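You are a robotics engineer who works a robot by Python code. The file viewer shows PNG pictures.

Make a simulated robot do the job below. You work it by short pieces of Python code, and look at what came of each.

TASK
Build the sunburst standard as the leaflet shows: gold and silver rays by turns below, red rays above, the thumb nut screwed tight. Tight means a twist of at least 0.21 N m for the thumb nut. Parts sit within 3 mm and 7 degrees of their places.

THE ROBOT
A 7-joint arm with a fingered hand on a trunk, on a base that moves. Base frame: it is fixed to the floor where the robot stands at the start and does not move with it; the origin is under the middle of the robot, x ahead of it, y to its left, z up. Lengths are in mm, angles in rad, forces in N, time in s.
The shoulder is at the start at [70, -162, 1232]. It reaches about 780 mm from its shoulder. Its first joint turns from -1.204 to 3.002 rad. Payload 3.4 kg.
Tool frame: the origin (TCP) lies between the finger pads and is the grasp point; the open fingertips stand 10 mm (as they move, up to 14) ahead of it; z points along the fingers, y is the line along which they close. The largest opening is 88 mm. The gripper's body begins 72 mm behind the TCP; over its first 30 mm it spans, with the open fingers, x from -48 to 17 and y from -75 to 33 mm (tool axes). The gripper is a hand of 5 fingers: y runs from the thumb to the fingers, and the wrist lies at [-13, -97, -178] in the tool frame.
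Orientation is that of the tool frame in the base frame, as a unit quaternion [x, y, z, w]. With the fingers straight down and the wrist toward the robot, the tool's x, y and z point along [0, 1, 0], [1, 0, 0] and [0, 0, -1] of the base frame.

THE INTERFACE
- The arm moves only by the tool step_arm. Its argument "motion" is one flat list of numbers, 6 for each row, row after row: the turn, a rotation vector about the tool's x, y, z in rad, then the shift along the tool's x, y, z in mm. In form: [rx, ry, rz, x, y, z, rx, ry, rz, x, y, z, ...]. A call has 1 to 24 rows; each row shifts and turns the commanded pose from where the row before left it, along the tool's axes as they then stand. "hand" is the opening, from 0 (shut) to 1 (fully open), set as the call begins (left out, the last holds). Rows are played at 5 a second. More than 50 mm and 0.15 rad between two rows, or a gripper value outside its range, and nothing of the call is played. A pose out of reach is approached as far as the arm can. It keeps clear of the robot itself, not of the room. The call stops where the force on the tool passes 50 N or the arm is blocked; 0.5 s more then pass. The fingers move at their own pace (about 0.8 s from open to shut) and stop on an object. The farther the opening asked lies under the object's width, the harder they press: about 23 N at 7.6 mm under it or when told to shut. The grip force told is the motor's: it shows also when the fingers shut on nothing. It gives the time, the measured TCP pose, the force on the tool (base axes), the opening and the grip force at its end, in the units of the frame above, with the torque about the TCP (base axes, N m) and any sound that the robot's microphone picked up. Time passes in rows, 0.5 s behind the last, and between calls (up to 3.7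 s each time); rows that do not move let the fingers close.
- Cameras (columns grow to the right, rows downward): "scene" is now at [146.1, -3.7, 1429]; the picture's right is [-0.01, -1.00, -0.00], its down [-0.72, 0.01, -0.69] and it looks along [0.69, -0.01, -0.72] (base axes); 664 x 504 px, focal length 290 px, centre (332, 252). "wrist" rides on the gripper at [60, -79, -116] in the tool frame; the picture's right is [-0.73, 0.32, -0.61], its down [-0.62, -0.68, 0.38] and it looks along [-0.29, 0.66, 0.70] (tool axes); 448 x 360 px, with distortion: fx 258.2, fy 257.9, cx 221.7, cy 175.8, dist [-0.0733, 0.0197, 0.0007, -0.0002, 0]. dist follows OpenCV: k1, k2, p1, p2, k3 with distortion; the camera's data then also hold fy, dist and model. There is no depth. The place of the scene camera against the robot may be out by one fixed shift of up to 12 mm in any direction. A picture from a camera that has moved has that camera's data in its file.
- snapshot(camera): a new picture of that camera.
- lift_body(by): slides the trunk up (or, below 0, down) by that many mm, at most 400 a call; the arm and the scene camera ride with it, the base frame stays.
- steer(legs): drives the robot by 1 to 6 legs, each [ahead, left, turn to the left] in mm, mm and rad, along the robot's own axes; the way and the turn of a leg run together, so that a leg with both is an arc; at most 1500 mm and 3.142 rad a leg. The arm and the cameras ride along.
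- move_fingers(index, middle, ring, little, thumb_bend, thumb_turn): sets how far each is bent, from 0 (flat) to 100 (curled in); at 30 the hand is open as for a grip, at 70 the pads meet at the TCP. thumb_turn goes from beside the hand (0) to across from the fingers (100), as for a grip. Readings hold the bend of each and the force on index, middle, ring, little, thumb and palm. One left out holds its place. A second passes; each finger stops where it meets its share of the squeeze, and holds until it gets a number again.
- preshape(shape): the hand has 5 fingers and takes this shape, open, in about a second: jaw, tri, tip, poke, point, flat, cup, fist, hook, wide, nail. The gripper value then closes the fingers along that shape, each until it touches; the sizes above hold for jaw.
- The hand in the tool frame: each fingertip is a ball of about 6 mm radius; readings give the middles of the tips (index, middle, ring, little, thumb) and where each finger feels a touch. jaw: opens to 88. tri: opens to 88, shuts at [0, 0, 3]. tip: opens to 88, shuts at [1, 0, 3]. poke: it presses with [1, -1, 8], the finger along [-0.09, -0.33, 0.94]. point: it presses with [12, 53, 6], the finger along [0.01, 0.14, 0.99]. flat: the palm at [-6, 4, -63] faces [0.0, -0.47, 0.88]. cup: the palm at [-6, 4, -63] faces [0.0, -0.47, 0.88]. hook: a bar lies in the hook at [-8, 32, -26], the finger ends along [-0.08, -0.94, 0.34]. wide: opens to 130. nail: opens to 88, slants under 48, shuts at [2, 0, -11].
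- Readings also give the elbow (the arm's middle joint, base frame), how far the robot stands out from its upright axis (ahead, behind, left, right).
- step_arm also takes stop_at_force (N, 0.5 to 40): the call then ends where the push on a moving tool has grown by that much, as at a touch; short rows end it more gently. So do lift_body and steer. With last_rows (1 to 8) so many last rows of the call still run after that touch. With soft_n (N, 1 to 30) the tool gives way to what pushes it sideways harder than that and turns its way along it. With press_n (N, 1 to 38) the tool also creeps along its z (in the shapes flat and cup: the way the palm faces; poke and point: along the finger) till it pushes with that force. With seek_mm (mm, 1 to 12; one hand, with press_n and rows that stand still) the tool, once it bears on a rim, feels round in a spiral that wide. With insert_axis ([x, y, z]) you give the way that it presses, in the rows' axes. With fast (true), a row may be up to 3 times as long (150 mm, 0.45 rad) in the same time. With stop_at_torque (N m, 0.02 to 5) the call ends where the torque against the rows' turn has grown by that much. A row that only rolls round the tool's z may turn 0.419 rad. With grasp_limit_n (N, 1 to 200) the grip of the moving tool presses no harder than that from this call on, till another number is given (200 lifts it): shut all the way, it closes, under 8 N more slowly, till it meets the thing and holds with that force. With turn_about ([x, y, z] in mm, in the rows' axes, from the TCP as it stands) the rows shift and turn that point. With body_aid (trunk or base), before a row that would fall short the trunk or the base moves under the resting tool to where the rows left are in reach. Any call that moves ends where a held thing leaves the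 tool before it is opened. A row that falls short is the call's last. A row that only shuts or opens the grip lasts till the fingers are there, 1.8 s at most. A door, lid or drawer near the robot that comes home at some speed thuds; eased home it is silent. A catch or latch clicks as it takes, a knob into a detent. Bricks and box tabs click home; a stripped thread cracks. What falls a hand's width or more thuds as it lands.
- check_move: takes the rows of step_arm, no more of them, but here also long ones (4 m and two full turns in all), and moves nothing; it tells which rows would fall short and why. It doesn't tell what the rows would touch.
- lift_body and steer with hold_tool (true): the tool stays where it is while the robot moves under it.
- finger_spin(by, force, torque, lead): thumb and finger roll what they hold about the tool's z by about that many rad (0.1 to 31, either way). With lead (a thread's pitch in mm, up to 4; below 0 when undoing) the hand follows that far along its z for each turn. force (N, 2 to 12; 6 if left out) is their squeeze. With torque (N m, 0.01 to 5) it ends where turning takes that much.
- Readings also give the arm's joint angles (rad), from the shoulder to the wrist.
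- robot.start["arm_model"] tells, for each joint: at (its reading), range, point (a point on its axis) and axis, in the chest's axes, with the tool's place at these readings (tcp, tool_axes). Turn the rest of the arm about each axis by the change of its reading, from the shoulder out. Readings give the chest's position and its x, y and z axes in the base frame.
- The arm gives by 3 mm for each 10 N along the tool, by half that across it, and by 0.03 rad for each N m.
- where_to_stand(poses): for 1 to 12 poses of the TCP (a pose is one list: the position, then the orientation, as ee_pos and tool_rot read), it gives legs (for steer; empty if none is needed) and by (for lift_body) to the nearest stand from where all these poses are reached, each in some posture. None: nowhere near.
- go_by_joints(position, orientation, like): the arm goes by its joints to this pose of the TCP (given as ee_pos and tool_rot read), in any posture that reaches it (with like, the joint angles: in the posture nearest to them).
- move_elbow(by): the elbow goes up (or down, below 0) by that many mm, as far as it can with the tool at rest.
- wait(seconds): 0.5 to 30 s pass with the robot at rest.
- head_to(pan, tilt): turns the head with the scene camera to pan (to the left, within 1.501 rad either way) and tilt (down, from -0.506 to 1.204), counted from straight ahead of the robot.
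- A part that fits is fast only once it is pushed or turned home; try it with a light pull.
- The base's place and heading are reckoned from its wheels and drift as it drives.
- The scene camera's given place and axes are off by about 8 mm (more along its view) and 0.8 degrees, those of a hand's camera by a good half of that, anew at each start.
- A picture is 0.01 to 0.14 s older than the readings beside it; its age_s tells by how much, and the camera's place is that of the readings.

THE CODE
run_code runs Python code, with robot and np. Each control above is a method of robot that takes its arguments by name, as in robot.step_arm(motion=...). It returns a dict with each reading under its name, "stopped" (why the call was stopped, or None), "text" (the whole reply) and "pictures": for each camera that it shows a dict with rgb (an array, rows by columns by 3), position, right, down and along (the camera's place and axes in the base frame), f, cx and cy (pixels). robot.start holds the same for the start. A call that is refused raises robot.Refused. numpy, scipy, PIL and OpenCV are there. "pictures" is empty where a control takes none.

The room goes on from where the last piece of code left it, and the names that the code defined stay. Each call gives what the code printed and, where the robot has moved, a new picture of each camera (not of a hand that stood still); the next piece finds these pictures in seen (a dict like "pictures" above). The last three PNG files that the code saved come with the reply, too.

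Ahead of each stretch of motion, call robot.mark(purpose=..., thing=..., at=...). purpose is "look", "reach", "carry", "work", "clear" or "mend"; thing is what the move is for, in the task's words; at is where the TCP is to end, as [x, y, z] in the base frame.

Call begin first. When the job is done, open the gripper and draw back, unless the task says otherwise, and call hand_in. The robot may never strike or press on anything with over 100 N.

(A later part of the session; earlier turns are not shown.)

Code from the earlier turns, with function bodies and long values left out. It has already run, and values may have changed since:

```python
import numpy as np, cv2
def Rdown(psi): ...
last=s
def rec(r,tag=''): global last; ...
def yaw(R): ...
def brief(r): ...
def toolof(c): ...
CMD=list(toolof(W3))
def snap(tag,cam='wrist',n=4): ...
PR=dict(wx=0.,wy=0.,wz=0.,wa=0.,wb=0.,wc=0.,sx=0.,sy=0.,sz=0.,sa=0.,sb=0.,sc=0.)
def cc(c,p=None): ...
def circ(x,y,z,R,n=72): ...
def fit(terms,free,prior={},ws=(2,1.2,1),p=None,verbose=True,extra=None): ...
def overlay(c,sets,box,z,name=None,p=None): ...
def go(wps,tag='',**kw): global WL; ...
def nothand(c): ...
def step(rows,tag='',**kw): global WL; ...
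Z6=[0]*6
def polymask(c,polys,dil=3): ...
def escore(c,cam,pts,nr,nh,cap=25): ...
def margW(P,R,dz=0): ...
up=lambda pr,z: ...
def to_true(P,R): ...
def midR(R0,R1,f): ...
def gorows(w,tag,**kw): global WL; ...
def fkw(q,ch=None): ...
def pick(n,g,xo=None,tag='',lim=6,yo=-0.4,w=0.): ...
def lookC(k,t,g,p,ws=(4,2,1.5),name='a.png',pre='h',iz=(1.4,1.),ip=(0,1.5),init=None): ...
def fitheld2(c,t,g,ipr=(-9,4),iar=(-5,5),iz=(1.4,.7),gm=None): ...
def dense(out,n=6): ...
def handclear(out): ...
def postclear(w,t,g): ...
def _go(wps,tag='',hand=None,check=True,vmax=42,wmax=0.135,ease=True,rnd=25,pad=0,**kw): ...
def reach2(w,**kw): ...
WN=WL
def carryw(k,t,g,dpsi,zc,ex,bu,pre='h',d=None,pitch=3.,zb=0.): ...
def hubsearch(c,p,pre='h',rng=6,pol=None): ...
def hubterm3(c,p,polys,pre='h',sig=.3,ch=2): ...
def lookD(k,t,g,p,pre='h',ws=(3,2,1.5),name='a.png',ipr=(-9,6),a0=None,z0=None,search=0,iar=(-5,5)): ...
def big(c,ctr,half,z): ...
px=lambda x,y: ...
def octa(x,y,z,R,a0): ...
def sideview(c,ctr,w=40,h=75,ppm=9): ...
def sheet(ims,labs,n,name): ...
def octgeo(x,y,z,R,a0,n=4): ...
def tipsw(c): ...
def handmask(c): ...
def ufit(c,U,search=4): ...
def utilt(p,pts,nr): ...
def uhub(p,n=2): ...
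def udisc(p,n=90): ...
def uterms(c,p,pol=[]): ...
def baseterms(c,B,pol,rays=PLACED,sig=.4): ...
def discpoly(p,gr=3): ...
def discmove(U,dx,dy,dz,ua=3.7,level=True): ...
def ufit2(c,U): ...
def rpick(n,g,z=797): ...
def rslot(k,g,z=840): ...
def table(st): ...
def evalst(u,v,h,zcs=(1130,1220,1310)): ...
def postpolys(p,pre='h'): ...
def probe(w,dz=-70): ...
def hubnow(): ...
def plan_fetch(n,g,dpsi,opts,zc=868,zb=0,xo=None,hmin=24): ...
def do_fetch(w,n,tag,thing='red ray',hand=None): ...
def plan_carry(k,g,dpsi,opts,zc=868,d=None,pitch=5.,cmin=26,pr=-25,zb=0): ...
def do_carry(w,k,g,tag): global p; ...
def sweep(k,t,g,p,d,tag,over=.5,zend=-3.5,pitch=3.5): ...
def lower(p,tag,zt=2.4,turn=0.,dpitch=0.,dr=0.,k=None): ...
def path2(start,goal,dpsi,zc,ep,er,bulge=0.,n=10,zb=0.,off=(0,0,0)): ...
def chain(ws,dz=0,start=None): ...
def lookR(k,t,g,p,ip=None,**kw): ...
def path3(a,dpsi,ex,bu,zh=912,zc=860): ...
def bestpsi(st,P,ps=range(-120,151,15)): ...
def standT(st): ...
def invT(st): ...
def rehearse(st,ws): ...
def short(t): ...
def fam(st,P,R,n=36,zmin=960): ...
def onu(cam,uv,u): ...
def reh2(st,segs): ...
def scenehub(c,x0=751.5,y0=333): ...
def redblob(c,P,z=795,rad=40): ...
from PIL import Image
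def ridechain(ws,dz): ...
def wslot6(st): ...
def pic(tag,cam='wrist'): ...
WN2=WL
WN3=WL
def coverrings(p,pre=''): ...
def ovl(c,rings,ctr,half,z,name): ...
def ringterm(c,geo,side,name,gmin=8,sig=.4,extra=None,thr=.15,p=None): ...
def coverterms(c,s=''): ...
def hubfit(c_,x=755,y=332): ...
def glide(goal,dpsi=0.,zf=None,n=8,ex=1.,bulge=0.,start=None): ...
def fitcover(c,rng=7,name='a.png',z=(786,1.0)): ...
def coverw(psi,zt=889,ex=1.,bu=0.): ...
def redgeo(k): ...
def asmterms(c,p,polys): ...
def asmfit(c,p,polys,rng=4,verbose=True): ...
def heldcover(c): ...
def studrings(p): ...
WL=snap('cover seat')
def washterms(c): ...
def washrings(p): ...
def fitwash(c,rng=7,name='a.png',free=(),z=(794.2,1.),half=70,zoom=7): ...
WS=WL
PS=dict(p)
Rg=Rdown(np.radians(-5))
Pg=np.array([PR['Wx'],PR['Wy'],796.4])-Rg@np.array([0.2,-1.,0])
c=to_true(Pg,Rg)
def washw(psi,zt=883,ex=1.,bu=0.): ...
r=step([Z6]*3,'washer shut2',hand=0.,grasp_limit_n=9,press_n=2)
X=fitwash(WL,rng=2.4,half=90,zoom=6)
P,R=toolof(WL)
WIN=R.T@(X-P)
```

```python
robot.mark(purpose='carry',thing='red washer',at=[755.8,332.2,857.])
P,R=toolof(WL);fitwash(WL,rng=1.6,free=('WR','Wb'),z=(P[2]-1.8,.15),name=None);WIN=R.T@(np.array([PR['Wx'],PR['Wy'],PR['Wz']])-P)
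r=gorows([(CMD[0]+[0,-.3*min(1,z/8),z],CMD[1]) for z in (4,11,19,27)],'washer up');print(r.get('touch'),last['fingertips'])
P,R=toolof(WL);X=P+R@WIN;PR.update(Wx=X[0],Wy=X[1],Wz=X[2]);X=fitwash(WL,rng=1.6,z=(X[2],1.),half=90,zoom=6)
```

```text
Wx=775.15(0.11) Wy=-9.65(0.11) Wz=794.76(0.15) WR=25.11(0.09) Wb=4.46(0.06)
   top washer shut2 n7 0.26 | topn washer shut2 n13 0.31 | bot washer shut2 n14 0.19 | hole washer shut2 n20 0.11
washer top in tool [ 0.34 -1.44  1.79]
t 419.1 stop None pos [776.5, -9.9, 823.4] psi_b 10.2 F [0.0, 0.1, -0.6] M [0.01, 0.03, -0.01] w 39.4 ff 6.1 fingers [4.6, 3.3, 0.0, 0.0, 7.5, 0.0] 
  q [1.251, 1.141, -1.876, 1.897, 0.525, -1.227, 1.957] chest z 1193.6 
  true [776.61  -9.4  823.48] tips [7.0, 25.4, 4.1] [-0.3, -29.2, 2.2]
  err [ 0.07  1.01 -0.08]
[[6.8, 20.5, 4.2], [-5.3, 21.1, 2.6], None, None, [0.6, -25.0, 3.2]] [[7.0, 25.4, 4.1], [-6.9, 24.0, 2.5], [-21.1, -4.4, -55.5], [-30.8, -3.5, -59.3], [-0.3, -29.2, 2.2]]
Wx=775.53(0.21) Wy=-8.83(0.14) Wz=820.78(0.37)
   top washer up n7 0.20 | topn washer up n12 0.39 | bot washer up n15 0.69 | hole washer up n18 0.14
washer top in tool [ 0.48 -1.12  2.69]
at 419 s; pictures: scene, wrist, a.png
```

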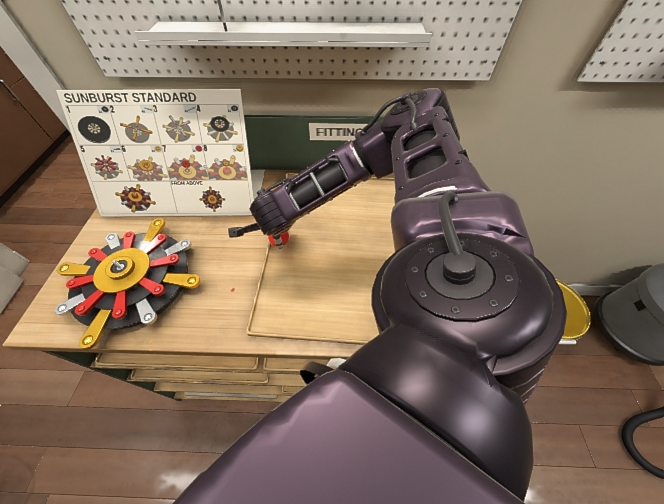

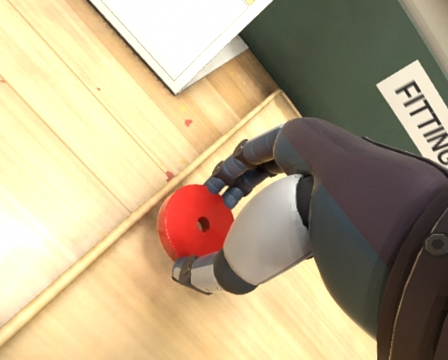

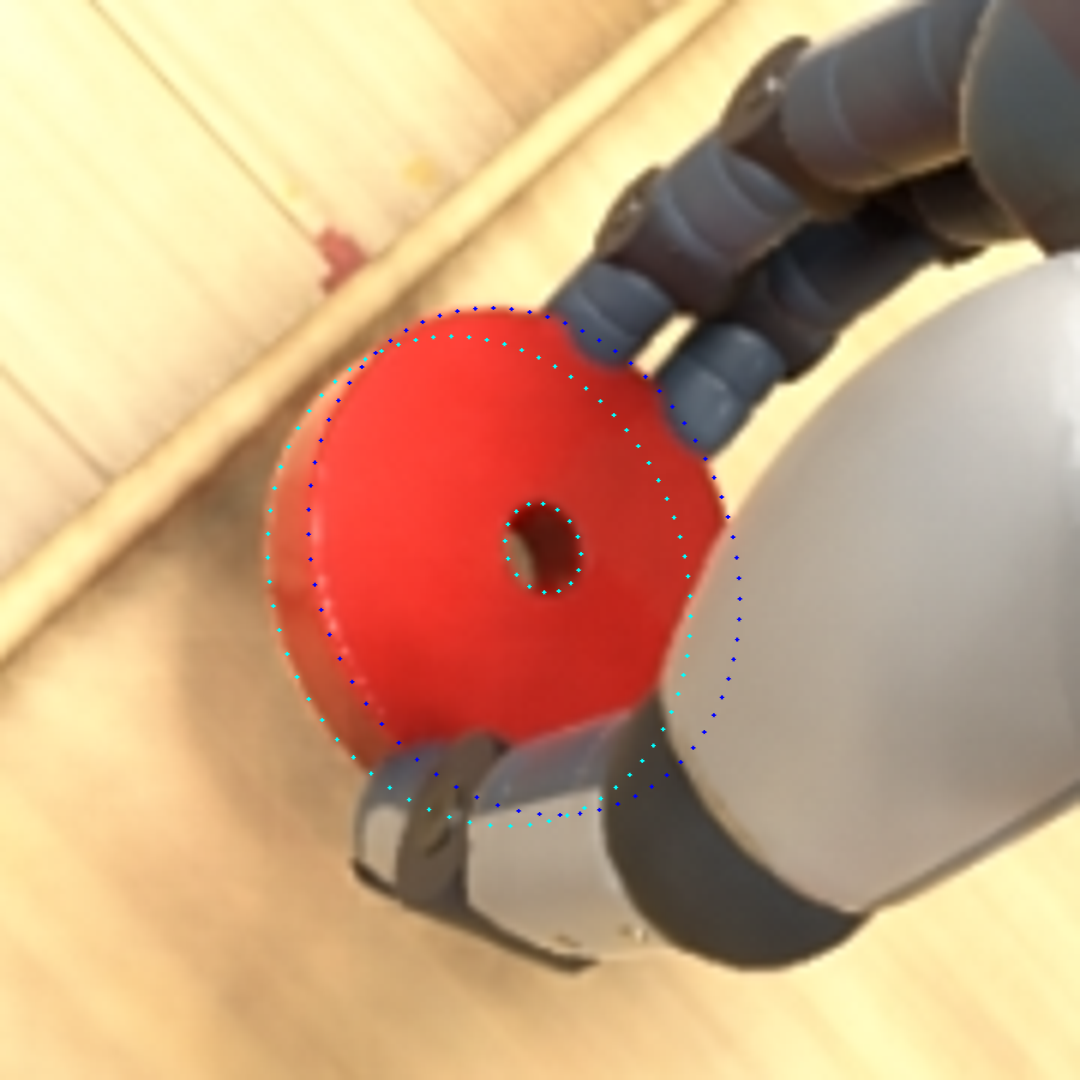

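```python
P,R=toolof(WL);WIN=np.array([.4,-1.25,2.2]);CMD[:]=P,R
Rg=Rdown(np.radians(55));goal=(np.array([755.8,332.2,886.])-Rg@(WIN*[1,1,0])+[1.,.3,0],Rg)
w=glide(goal,1.,zf=lambda f:np.interp(f,[0,.125,.55,.875,1],[823,840,884,892,886]))
t_=reach2(w+[up(goal,-30)]);print(t_)
if t_[1].startswith('every'):
    r=go(w,'washer over',vmax=40,wmax=.13);print(r.get('touch'))
def heldwash(c,sz=.5):
    P,R=toolof(c);X=P+R@WIN;PR.update(Wx=X[0],Wy=X[1],Wz=X[2]);return fitwash(c,rng=1.6,z=(X[2],sz),name=None)
def axisfit(c,p,X,rad=27,below=9):
    """assembly axis from the red rays and the cover's rim; X = top centre of the held part"""
    pol=[np.vstack([circ(p['hx']-.6,p['hy']+.8,p['hz'],58.5,40)[0],circ(p['hx']-.6,p['hy']+.8,p['hz']+5,58.5,40)[0]]),np.vstack([circ(*X,rad,30)[0],circ(X[0],X[1],X[2]-below,rad,30)[0]])]
    asmfit(c,p,pol,rng=3)
    m=polymask(c,pol[1:]);H,W=m.shape;free=lambda e:~m[np.clip(e[:,1].round().astype(int),0,H-1),np.clip(e[:,0].round().astype(int),0,W-1)]
    q=dict(PR);q.update(Cx=p['hx']-.6,Cy=p['hy']+.85,Cz=p['hz']+.4)
    G=lambda dz,R,n:(lambda p:circ(p['Cx'],p['Cy'],p['Cz']+(p[dz] if dz else 0),p[R],n))
    T=ringterm(c,G('Cth','CR',120),-1,'top',thr=0,extra=free,p=q)+ringterm(c,G('Cth','CR',120),1,'topn',thr=0,extra=free,p=q,sig=.8)+ringterm(c,G('Cth','Cr',60),1,'foot',thr=.3,extra=free,p=q)
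    fit(T,['Cx','Cy','Cz'],{'Cz':(p['hz']+.4,.7)},p=q,ws=(2,1.5,1.2))
    A1=np.array([p['hx'],p['hy'],p['hz']]);A2=np.array([q['Cx'],q['Cy'],q['Cz']])-COFF
    print('axis by rays',A1,'by cover',A2);return A1,A2,q
# same fit on the reference picture, where the stud itself is seen
COFF=np.zeros(3);p0=dict(PS);A1,A2,q=axisfit(WS,p0,np.array([0,0,2000.]))
q0=dict(p0);fit(ringterm(WS,lambda p:circ(p['hx'],p['hy'],p['hz']+34.3,3.,16),0,'stud',p=q0),['hx','hy'],p=q0,ws=(1.5,1))
ST0=np.array([q0['hx'],q0['hy'],q0['hz']]);COFF=A2-ST0;ROFF=A1-ST0;print('COFF',COFF,'ROFF',ROFF)
X=heldwash(WL);p=dict(PS);A1,A2,q=axisfit(WL,p,X);A=(A1-ROFF+A2)/2;print('hole bottom - stud top',X-[0,0,PR['Wth']]-A-[0,0,34.3])
overlay(WL,washrings(PR)+coverrings(q)[:4]+studrings(p)[:1],(40,120,300,360),4,'a.png')
```

```text
(10, 'every row is in reach')
t 422.5 stop None pos [758.5, 331.5, 884.4] psi_b 70.5 F [-0.2, 0.1, -0.9] M [0.01, 0.0, 0.01] w 39.4 ff 6.5 fingers [4.0, 2.7, 0.1, 0.0, 6.4, 0.0] 
  q [1.428, 0.36, -1.82, 1.063, 1.171, -0.693, 0.709] chest z 1196.6 
  true [758.63 330.69 885.3 ] err [ 0.78 -2.61 -0.7 ] rot mrad [0.05 0.86 5.24] tips [7.9, 25.5, 3.1] [-0.3, -29.2, 2.2]
[[7.2, 20.1, 3.0], [-5.4, 21.2, 3.0], None, None, [0.9, -25.1, 3.2]]
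hx=755.97(0.12) hy=332.24(0.11) hz=832.35(0.11) ha=4.21(0.15) ry0=0.00(0.80) ry1=-2.19(0.26) ry2=1.03(0.23) ry3=-0.60(0.23) ry4=-0.62(0.24) ry5=0.38(0.29) ry6=0.09(0.34) ry7=-1.90(0.27)
Cx=755.33(0.07) Cy=333.11(0.05) Cz=832.80(0.12)
   top cover clear n65 0.16 | topn cover clear n35 0.14 | foot cover clear n9 0.18
axis by rays [755.97 332.24 832.35] by cover [755.33 333.11 832.8 ]
hx=755.89(0.11) hy=332.16(0.11)
   stud cover clear n16 0.15
COFF [-0.56  0.95  0.45] ROFF [0.08 0.08 0.  ]
Wx=757.01(0.19) Wy=329.42(0.13) Wz=883.46(0.32)
   top washer over n7 0.09 | topn washer over n12 1.05 | bot washer over n14 0.60 | hole washer over n19 0.31
washer top in tool [ 0.61 -1.96  1.84]
hx=755.21(0.12) hy=331.02(0.11) hz=831.94(0.11) ha=4.25(0.14) ry0=0.00(0.80) ry1=-2.27(0.25) ry2=0.89(0.23) ry3=-0.75(0.23) ry4=-0.71(0.24) ry5=0.51(0.27) ry6=0.16(0.32) ry7=-1.95(0.27)
Cx=754.61(0.06) Cy=331.85(0.05) Cz=832.53(0.13)
   top washer over n49 0.13 | topn washer over n35 0.16 | foot washer over n9 0.19
axis by rays [755.21 331.02 831.94] by cover [755.17 330.89 832.09]
hole bottom - stud top [ 1.86 -1.5   8.79]
at 423 s; pictures: scene, wrist, a.png
```

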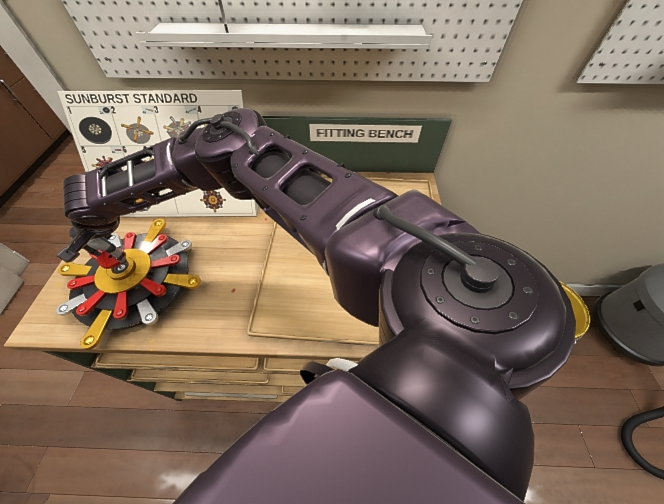

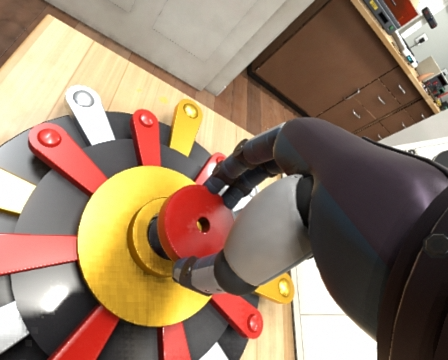

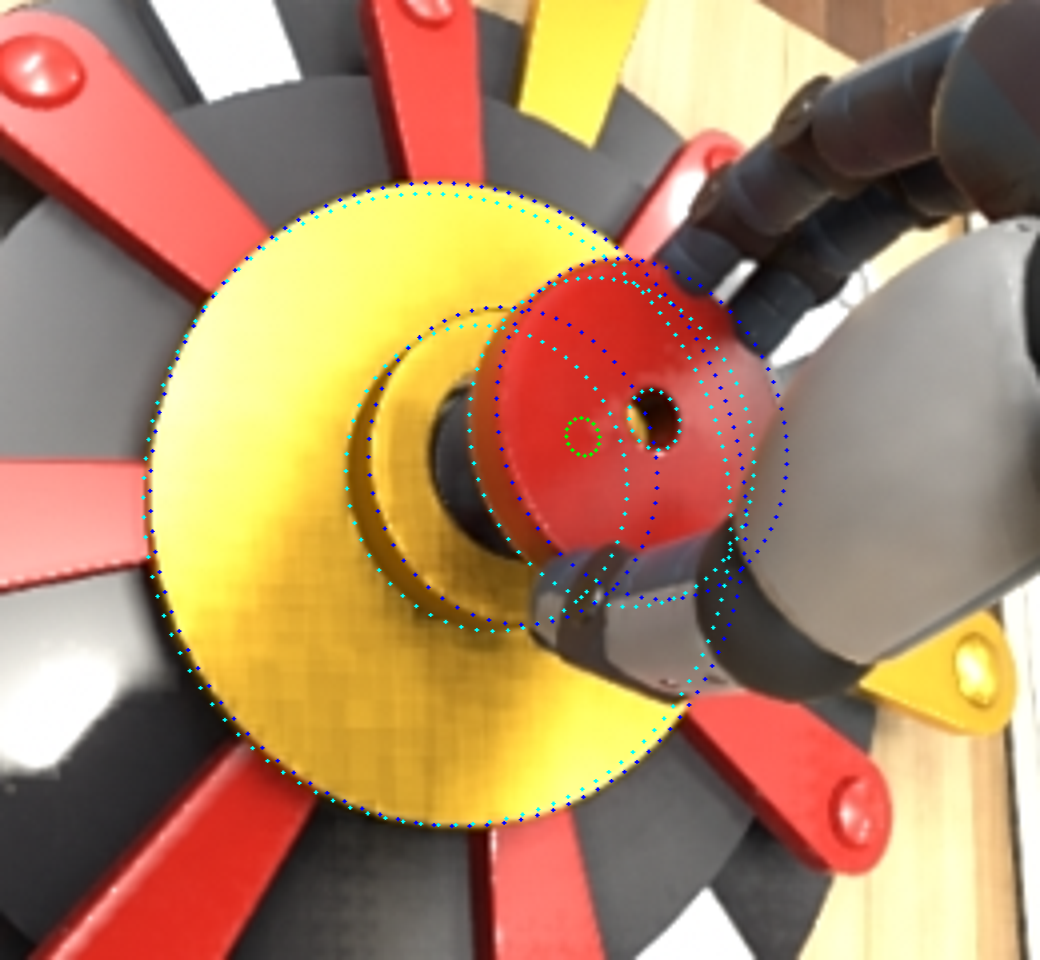

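```python
e=A+[0,0,34.3+1.5]-(X-[0,0,PR['Wth']]);P,R=toolof(WL);Q=Rdown(yaw(R))@R.T
r=gorows([(CMD[0]+e*np.array([fx,fx,fz]),midR(CMD[1],Q@CMD[1],fx)) for fx,fz in ((.7,.45),(1,.85),(1,1))],'washer near');print(r.get('touch'))
X=heldwash(WL);A1,A2,q=axisfit(WL,p,X);A=(A1-ROFF+A2)/2;print('hole bottom - stud top',X-[0,0,PR['Wth']]-A-[0,0,34.3])
ovl(WL,washrings(PR)+coverrings(q)[2:4]+studrings(p)[:1],X,60,8,'a.png')
```

```text
t 423.5 stop None pos [756.4, 332.6, 876.2] psi_b 70.5 F [0.4, 0.6, -0.6] M [-0.01, -0.02, -0.02] w 39.4 ff 6.6 fingers [3.9, 2.8, 0.0, 0.1, 6.4, 0.0] 
  q [1.41, 0.347, -1.82, 1.045, 1.161, -0.682, 0.712] chest z 1196.6 
  true [757.39 333.22 876.85] tips [7.9, 25.5, 3.1] [-0.3, -29.2, 2.2]
  err [ 1.41 -1.57 -1.86]
[[6.5, 20.4, 3.0], [-5.1, 20.0, 3.3], None, None, [1.4, -24.9, 2.5]]
Wx=755.85(0.19) Wy=331.99(0.13) Wz=874.91(0.31)
   top washer near n8 0.16 | topn washer near n12 1.00 | bot washer near n13 0.48 | hole washer near n19 0.37
washer top in tool [ 0.56 -1.89  1.95]
hx=755.67(0.12) hy=332.05(0.11) hz=831.06(0.10) ha=4.22(0.15) ry0=0.00(0.80) ry1=-2.08(0.25) ry2=0.94(0.23) ry3=-0.69(0.22) ry4=-0.67(0.23) ry5=0.43(0.29) ry6=0.16(0.34) ry7=-1.91(0.27)
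Cx=755.01(0.06) Cy=332.90(0.05) Cz=831.63(0.13)
   top washer near n50 0.17 | topn washer near n35 0.12 | foot washer near n9 0.19
axis by rays [755.67 332.05 831.06] by cover [755.57 331.95 831.19]
hole bottom - stud top [0.27 0.03 1.13]
at 424 s; pictures: scene, wrist, a.png
```

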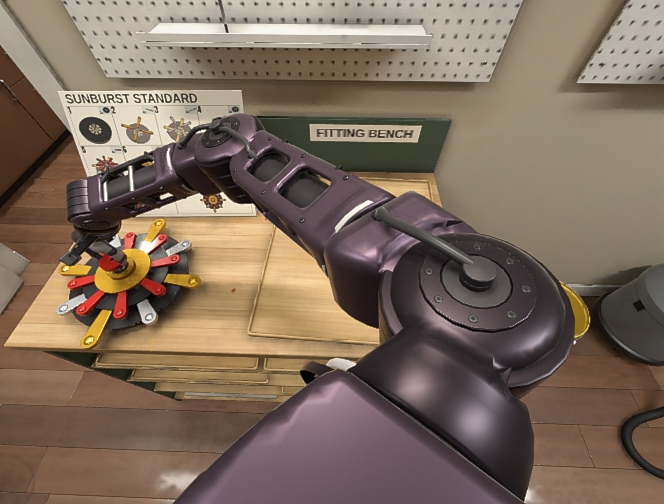

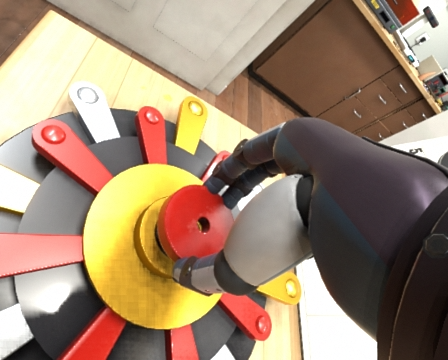

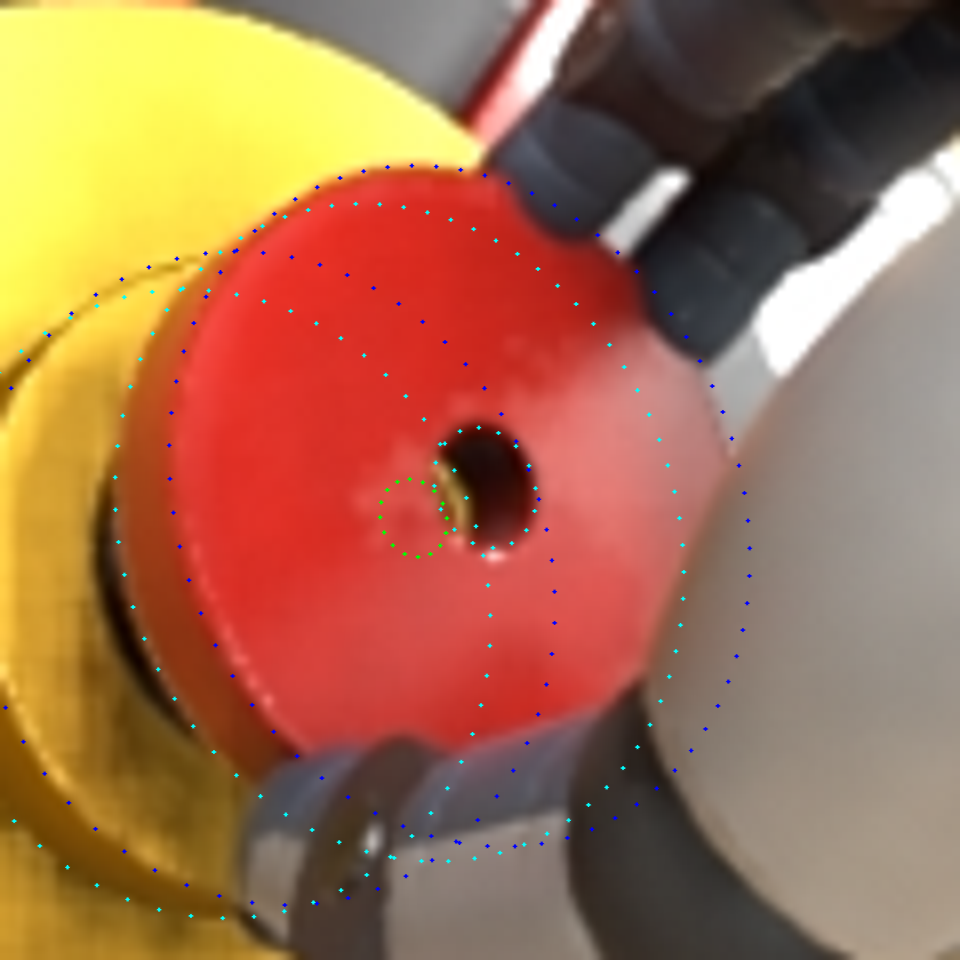

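```python
z0=toolof(WL)[0][2]
r=rec(robot.lift_body(by=-21.5,stop_at_force=2.8),'washer seat');brief(r);WL=snap('washer seat');CMD[:]=toolof(WL);print(z0-CMD[0][2],r.get('touch'))
X=heldwash(WL,1.5);A1,A2,q=axisfit(WL,p,X);A=(A1-ROFF+A2)/2;print('washer bottom - collar top',X-[0,0,PR['Wth']]-A-[0,0,15.9])
ovl(WL,washrings(PR)+coverrings(q)[2:4]+studrings(p)[:1],X,60,8,'a.png')
```

```text
t 425.4 stop None pos [756.5, 334.3, 858.2] psi_b 70.5 F [-0.3, 0.0, -0.2] M [0.01, -0.02, 0.01] w 39.7 ff 6.1 fingers [3.8, 3.1, 0.0, 0.1, 6.5, 0.0] 
  q [1.424, 0.349, -1.834, 1.054, 1.168, -0.682, 0.721] chest z 1173.6 
19.137241729742186 [[7.4, 20.5, 3.3], [-5.0, 20.9, 2.4], None, None, [0.3, -25.4, 3.2]]
Wx=755.14(0.22) Wy=331.91(0.15) Wz=855.25(0.42)
   top washer seat n8 0.31 | topn washer seat n13 0.47 | bot washer seat n15 0.16 | hole washer seat n15 0.34
washer top in tool [ 0.47 -1.54  2.46]
hx=755.09(0.11) hy=331.73(0.10) hz=832.00(0.08) ha=4.23(0.14) ry0=0.00(0.80) ry1=-2.40(0.26) ry2=0.95(0.23) ry3=-0.55(0.22) ry4=-0.51(0.23) ry5=0.06(0.27) ry6=-0.31(0.34) ry7=-2.10(0.27)
Cx=754.44(0.06) Cy=332.47(0.04) Cz=832.35(0.11)
   top washer seat n49 0.24 | topn washer seat n35 0.25 | foot washer seat n11 0.25
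axis by rays [755.09 331.73 832.  ] by cover [755.   331.52 831.9 ]
washer bottom - collar top [ 0.14  0.33 -0.96]
at 425 s; pictures: scene, wrist, a.png
```

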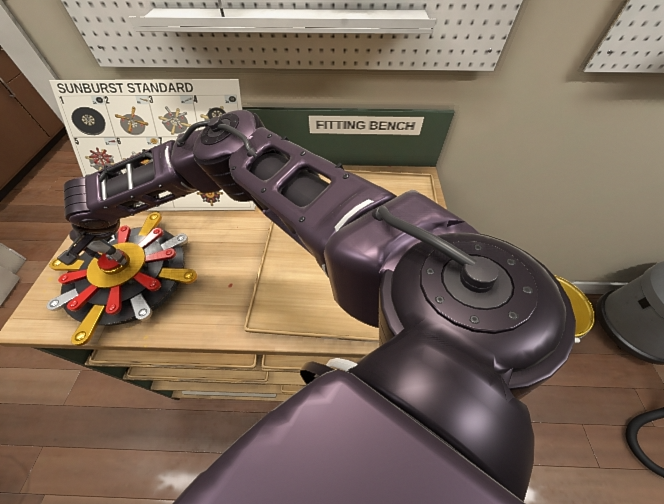

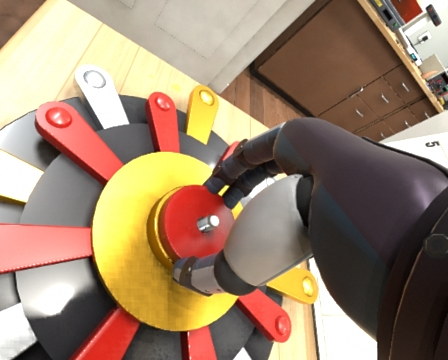

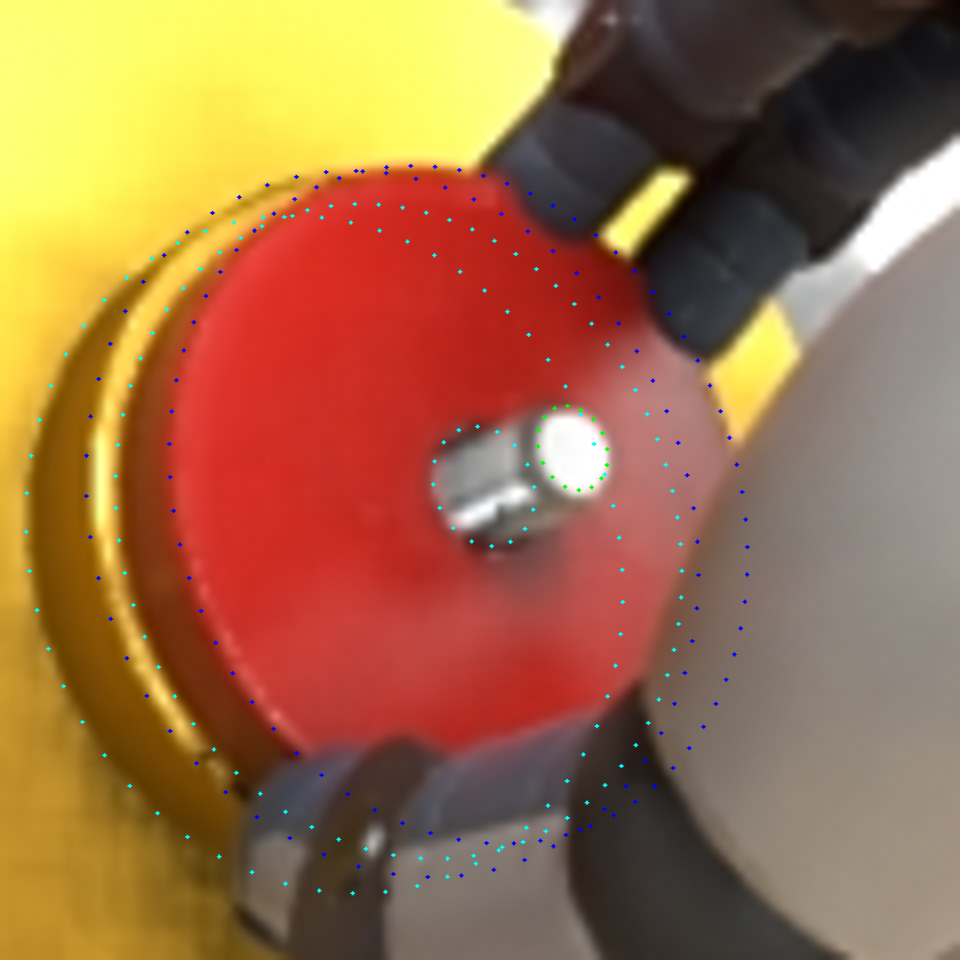

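```python
robot.mark(purpose='clear',thing='red washer',at=[float(x) for x in CMD[0]+[0,0,32]])
r=gorows([(CMD[0],CMD[1]),(CMD[0]+[0,0,.3],CMD[1]),(CMD[0]+[0,0,6],CMD[1]),(CMD[0]+[0,0,19],CMD[1]),(CMD[0]+[0,0,32],CMD[1])],'washer clear',hand=60/88);print(r.get('touch'))
PR.update(Wx=A[0],Wy=A[1],Wz=A[2]+24);X=fitwash(WL,rng=3.2,z=(A[2]+24,2.),name=None);A1,A2,q=axisfit(WL,p,X);A=(A1-ROFF+A2)/2;print('washer top - hub top',X-A)
ovl(WL,washrings(PR)+coverrings(q)[2:4]+studrings(p)[:1],X,60,8,'a.png');WS2=WL;PS2=dict(p);WTOP=X-A
o=Image.new('RGB',(1280,640))
for i,c_ in enumerate((WN,WN3)):o.paste(big(c_,[787,-372,792],40,8),(640*i,0))
o.save('b.png')
```

```text
t 427.4 stop None pos [756.3, 333.2, 889.9] psi_b 70.5 F [-0.3, 0.6, -0.4] M [-0.01, 0.02, 0.0] w 60.3 ff 0.0 fingers [0.0, 0.0, 0.0, 0.0, 0.0, 0.0] 
  q [1.478, 0.38, -1.81, 1.122, 1.185, -0.745, 0.721] chest z 1173.7 
  true [756.84 333.19 889.92] tips [8.4, 36.0, 3.5] [0.2, -36.8, 3.1]
  err [0.44 0.29 0.21]
None
Wx=755.97(0.14) Wy=332.84(0.09) Wz=855.94(0.26)
   top washer clear n31 0.14 | topn washer clear n14 0.16 | bot washer clear n18 0.09 | hole washer clear n15 0.34
washer top in tool [ 0.52 -0.85 33.98]
hx=756.04(0.12) hy=332.71(0.11) hz=832.62(0.11) ha=4.19(0.14) ry0=0.00(0.80) ry1=-2.22(0.28) ry2=1.06(0.23) ry3=-0.48(0.22) ry4=-0.48(0.23) ry5=0.52(0.28) ry6=0.17(0.34) ry7=-1.81(0.27)
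Cx=755.40(0.07) Cy=333.52(0.05) Cz=833.14(0.12)
   top washer clear n63 0.11 | topn washer clear n36 0.15 | foot washer clear n9 0.13
axis by rays [756.04 332.71 832.62] by cover [755.96 332.57 832.7 ]
washer top - hub top [ 0.01  0.24 23.28]
at 427 s; pictures: scene, wrist, a.png, b.png
```

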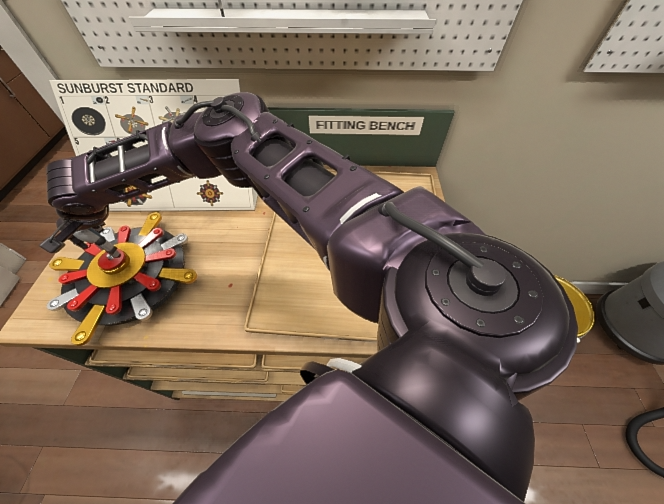

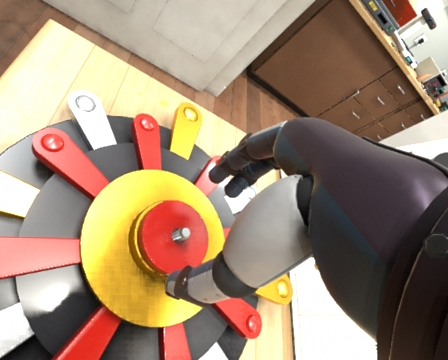

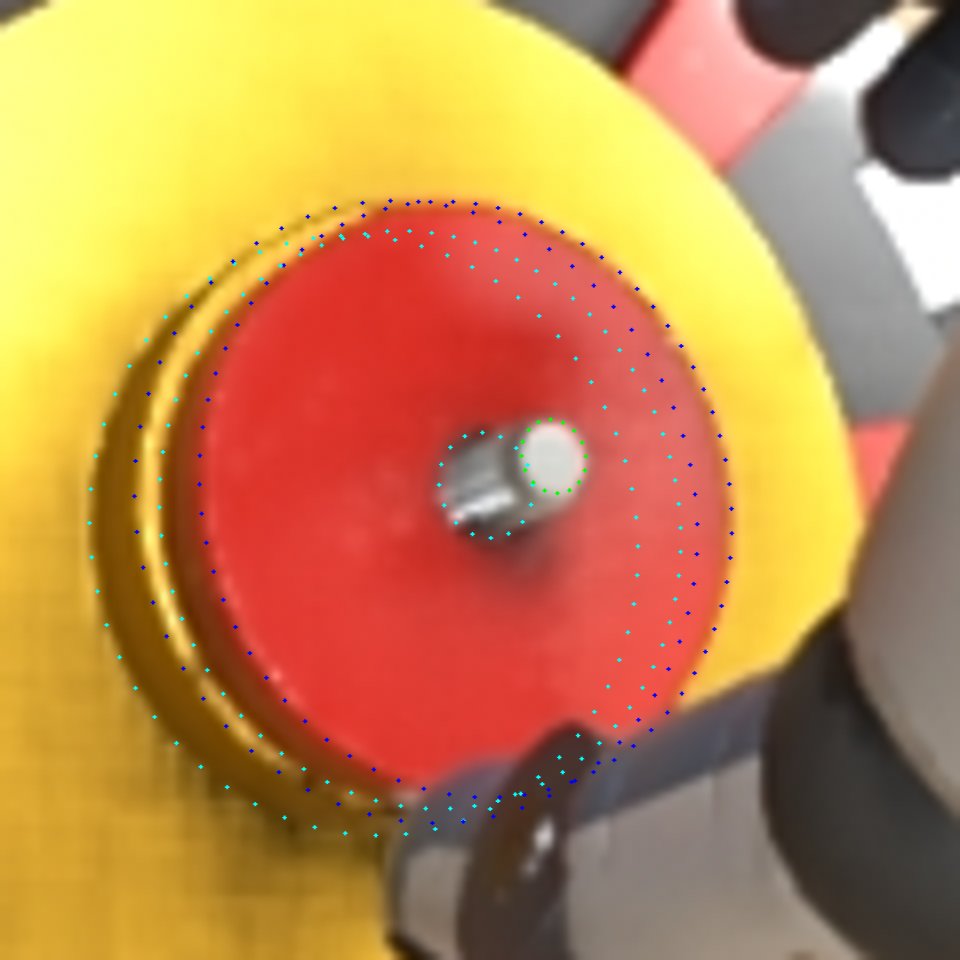

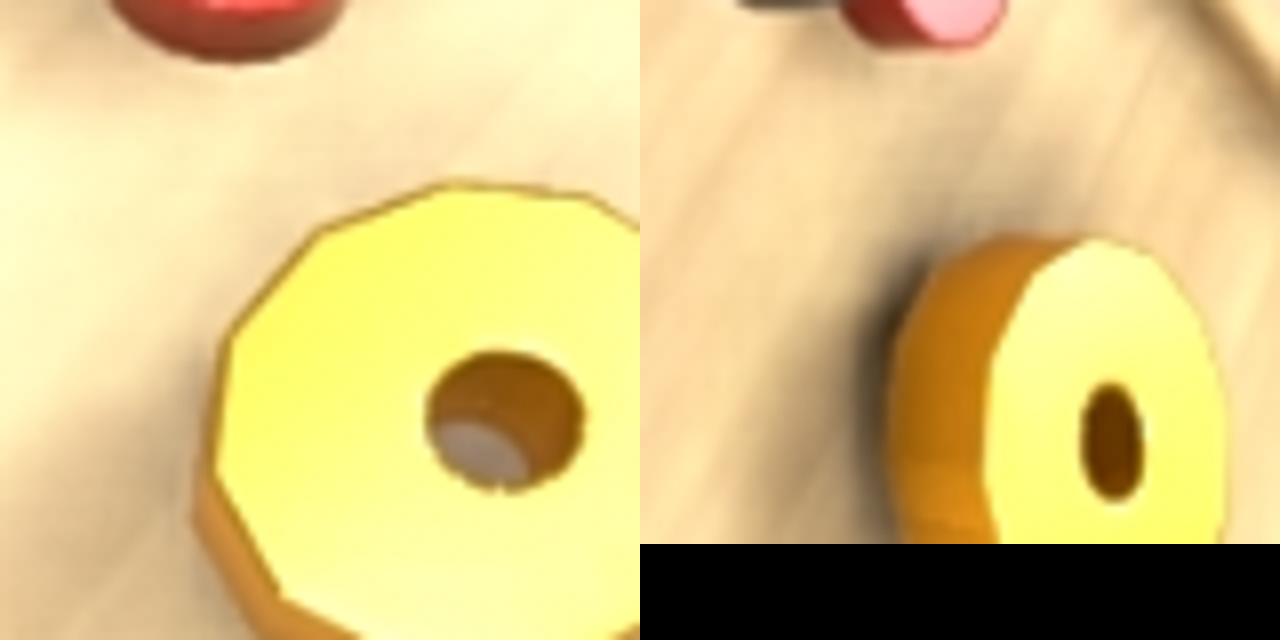

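```python
def gon(x,y,z,R,a,n=12,m=4):
    pts=[];nr=[];ri=R*np.cos(np.pi/n);h=R*np.sin(np.pi/n)
    for k in range(n):
        t=np.radians(a)+2*np.pi*k/n;nn=np.array([np.cos(t),np.sin(t),0]);tt=np.array([-np.sin(t),np.cos(t),0])
        for s in np.linspace(-.7,.7,m):pts.append([x,y,z]+nn*ri+tt*h*s);nr.append(nn)
    return np.array(pts),np.array(nr)
def nutterms(c,s='',p=None):
    p=p or PR
    G=lambda dz:(lambda p:gon(p['Nx'+s],p['Ny'+s],p['Nz'+s]-dz*p['Nh'],p['NR'],p['Na'+s]))
    return ringterm(c,G(0),-1,'top',thr=0,p=p)+ringterm(c,G(0),1,'topn',thr=.25,p=p)+ringterm(c,G(1),1,'bot',thr=.25,p=p,sig=.6)+ringterm(c,lambda p:circ(p['Nx'+s],p['Ny'+s],p['Nz'+s],p['Nb'],20),0,'hole',p=p)
def nutrings(p,s=''):return [(gon(p['Nx'+s],p['Ny'+s],p['Nz'+s],p['NR'],p['Na'+s])[0],(0,0,255)),(gon(p['Nx'+s],p['Ny'+s],p['Nz'+s]-p['Nh'],p['NR'],p['Na'+s])[0],(0,255,255)),(circ(p['Nx'+s],p['Ny'+s],p['Nz'+s],p['Nb'],16)[0],(0,255,255))]
def nutsearch(c,s,x0,y0,z0,rng,angs=np.arange(0,30,3.),st=1.):
    cam=cc(c);nh=nothand(c);best=(-1,)
    for a in angs:
        g=gon(0,0,0,PR['NR'],a);near_=((cam['position']-g[0]-[x0,y0,z0])*g[1]).sum(1)>20;h=circ(0,0,0,PR['Nb'],20)
        pts=np.vstack([g[0],g[0][near_]-[0,0,PR['Nh']],h[0]]);nr=np.vstack([g[1],g[1][near_],h[1]])
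        for dx in np.arange(-rng,rng+.01,st):
            for dy in np.arange(-rng,rng+.01,st):
                sc=escore(c,cam,pts+[x0+dx,y0+dy,z0],nr,nh)
                if sc>best[0]:best=(sc,x0+dx,y0+dy,a)
    PR.update({'Nx'+s:best[1],'Ny'+s:best[2],'Nz'+s:z0,'Na'+s:best[3]});return best
PR.update(NR=16.,Nh=12.,Nb=4.2);cs={'1':WN,'2':WN2,'3':WN3};T=[]
for s,c_ in cs.items():
    print(nutsearch(c_,s,783,-376,798,8,angs=np.arange(0,30,5.)));T+=nutterms(c_,s)
fr=[a+s for s in cs for a in ('Nx','Ny','Nz','Na')]+['NR','Nh','Nb']
fit(T,fr,{},ws=(3,2,1.5,1.2),verbose=2,extra=lambda q:[(q['Nz'+s]-q['Nh']-786)/1. for s in cs])
for s,n_ in zip(cs,('a.png','b.png','c.png')):ovl(cs[s],nutrings(PR,s),[PR['Nx'+s],PR['Ny'+s],793],45,9,n_)
```

```text
(np.float64(15.031658731504303), np.float64(776.0), np.float64(-368.0), np.float64(10.0))
(np.float64(19.126960488918243), np.float64(776.0), np.float64(-368.0), np.float64(5.0))
(np.float64(15.672067718362822), np.float64(775.0), np.float64(-368.0), np.float64(5.0))
Nx1=775.94(0.09) Ny1=-366.55(0.27) Nz1=798.70(0.72) Na1=8.63(1.51) Nx2=774.69(0.57) Ny2=-368.04(0.19) Nz2=797.49(0.88) Na2=13.50(1.86) Nx3=773.55(0.74) Ny3=-367.68(0.25) Nz3=798.09(0.69) Na3=11.15(2.12) NR=16.26(0.08) Nh=11.96(0.21) Nb=4.46(0.05)
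   top s4 hover n25 0.47 | hole s4 hover n20 0.49 | top R8 high n24 0.56 | topn R8 high n16 0.18 | bot R8 high n14 0.21 | hole R8 high n20 0.27 | top R8 hover n15 0.46 | topn R8 hover n11 0.32 | bot R8 hover n11 0.41 | hole R8 hover n20 0.33
at 427 s; pictures: a.png, b.png, c.png
```

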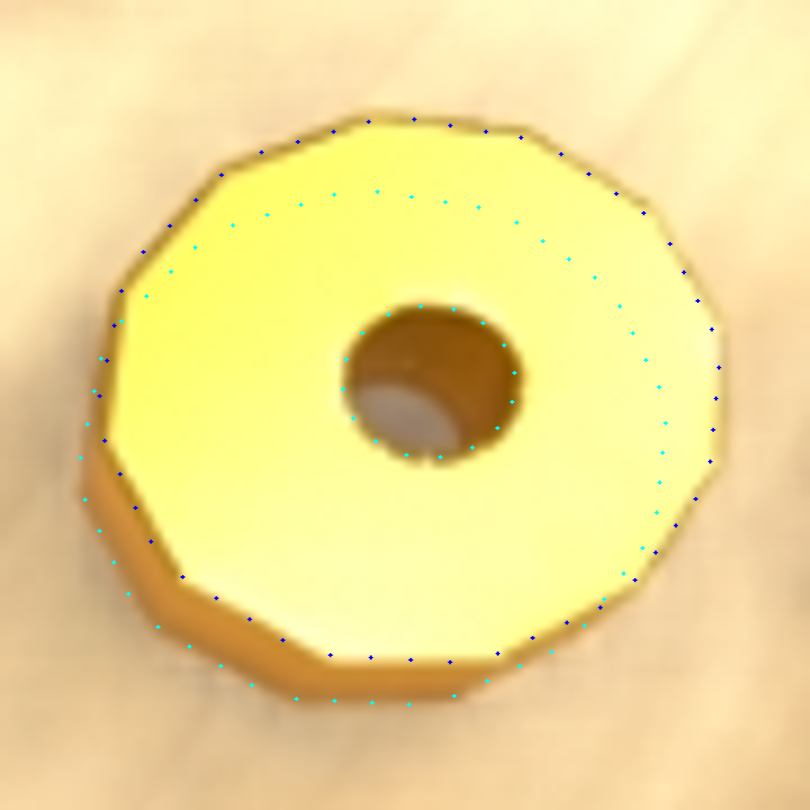

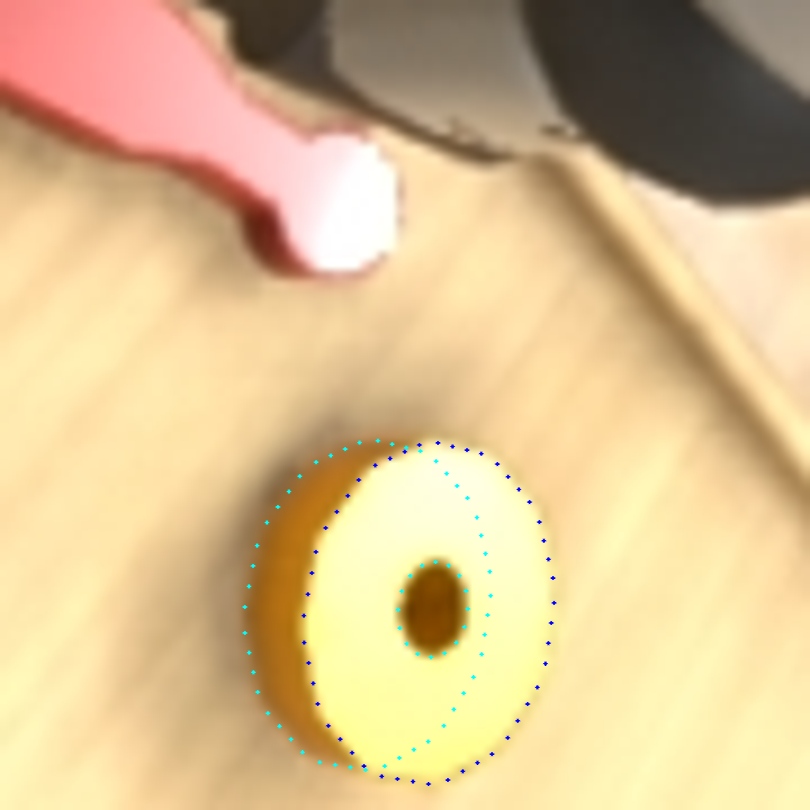

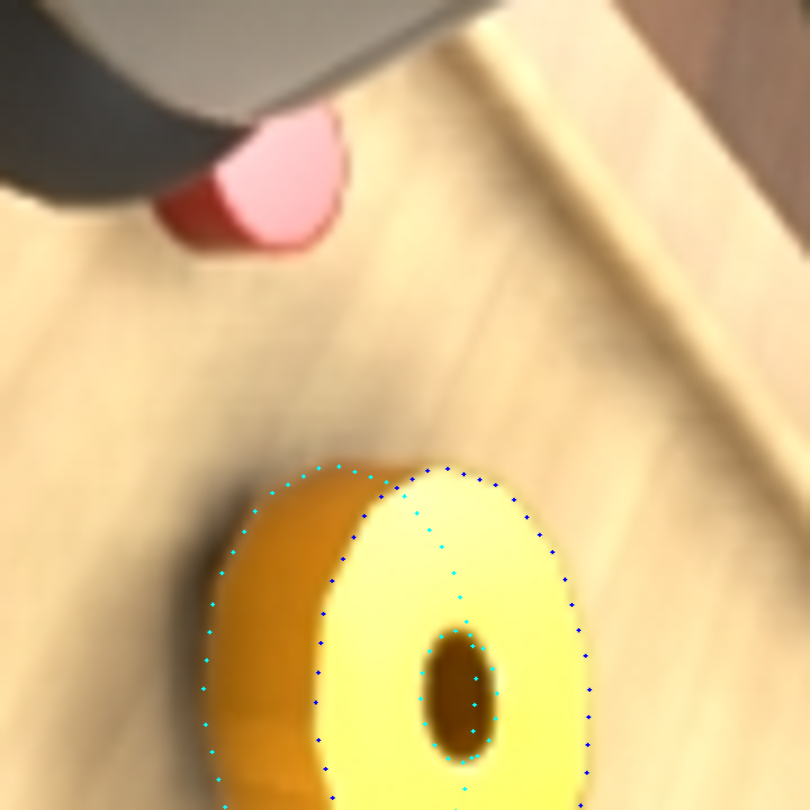

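```python
PR.update(Nx=775.,Ny=-367.5,Nz=798.,Na=9.5,NR=16.3,Nh=12.,Nb=4.45);CMD[:]=toolof(WL)
goal=(np.array([775.,-367.5,824.]),Rdown(np.radians(9.5)))
w=glide(goal,-.8,zf=lambda f:np.interp(f,[0,.3,.6,.875,1],[890,886,872,842,824]),bulge=15)
t_=reach2(w+[up(goal,-29)]);print(t_,[round(float(margW(P,R,0)),2) for P,R in w])
def fitnut(c,rng=6,name='a.png',z=None,angs=None,free=(),half=50,zoom=9):
    nutsearch(c,'',PR['Nx'],PR['Ny'],PR['Nz'],rng,angs=PR['Na']+np.arange(-6,6.1,3) if angs is None else angs,st=.8)
    fit(nutterms(c),['Nx','Ny','Nz','Na']+list(free),{'Nz':z or (PR['Nz'],1.)},ws=(2.5,1.6,1.2))
    P,R=toolof(c);X=np.array([PR['Nx'],PR['Ny'],PR['Nz']]);print('nut top in tool',R.T@(X-P),'angle to tool %.1f'%((PR['Na']-np.degrees(yaw(R))+15)%30-15))
    if name:ovl(c,nutrings(PR),X,half,zoom,name)
    return X
if t_[1].startswith('every'):
    robot.mark(purpose='reach',thing='thumb nut',at=[775.,-367.5,797.5])
    r=rec(robot.preshape(shape='tip'),'tip');brief(r)
    r=go(w,'nut hover',vmax=48,wmax=.149,hand=43/88)
    X=fitnut(WL)
```

```text
(17, 'every row is in reach') [0.65, 0.6, 0.6, 0.52, 0.51, 0.59, 0.69, 0.71]
t 428.4 stop None pos [756.2, 333.3, 889.4] psi_b 70.5 F [0.1, 0.5, 0.5] M [0.0, -0.01, 0.0] w 85.3 ff 0.1 fingers [0.0, 0.1, 0.0, 0.1, 0.1, 0.1] 
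  q [1.478, 0.38, -1.81, 1.121, 1.185, -0.745, 0.721] chest z 1173.7 
t 433.1 stop None pos [774.2, -365.6, 825.5] psi_b 24.4 F [0.0, -0.1, 0.5] M [0.04, 0.0, 0.01] w 42.5 ff 0.1 fingers [0.1, 0.0, 0.0, 0.1, 0.1, 0.0] 
  q [1.021, 1.916, -1.955, 1.583, 1.192, -0.04, 0.679] chest z 1169.0 
  true [ 772.45 -366.45  825.27] err [-2.55  1.05  1.27] rot mrad [ 0.56 -1.42 -4.68] tips [-0.6, 27.3, 3.7] [-0.6, -28.8, 3.0]
Nx=776.48(0.30) Ny=-371.76(0.15) Nz=800.87(0.48) Na=12.28(1.49)
   top nut hover n24 0.35 | topn nut hover n13 0.22 | bot nut hover n6 0.69 | hole nut hover n20 0.53
nut top in tool [-5.9   3.09 24.41] angle to tool 3.0
at 433 s; pictures: scene, wrist, a.png
```

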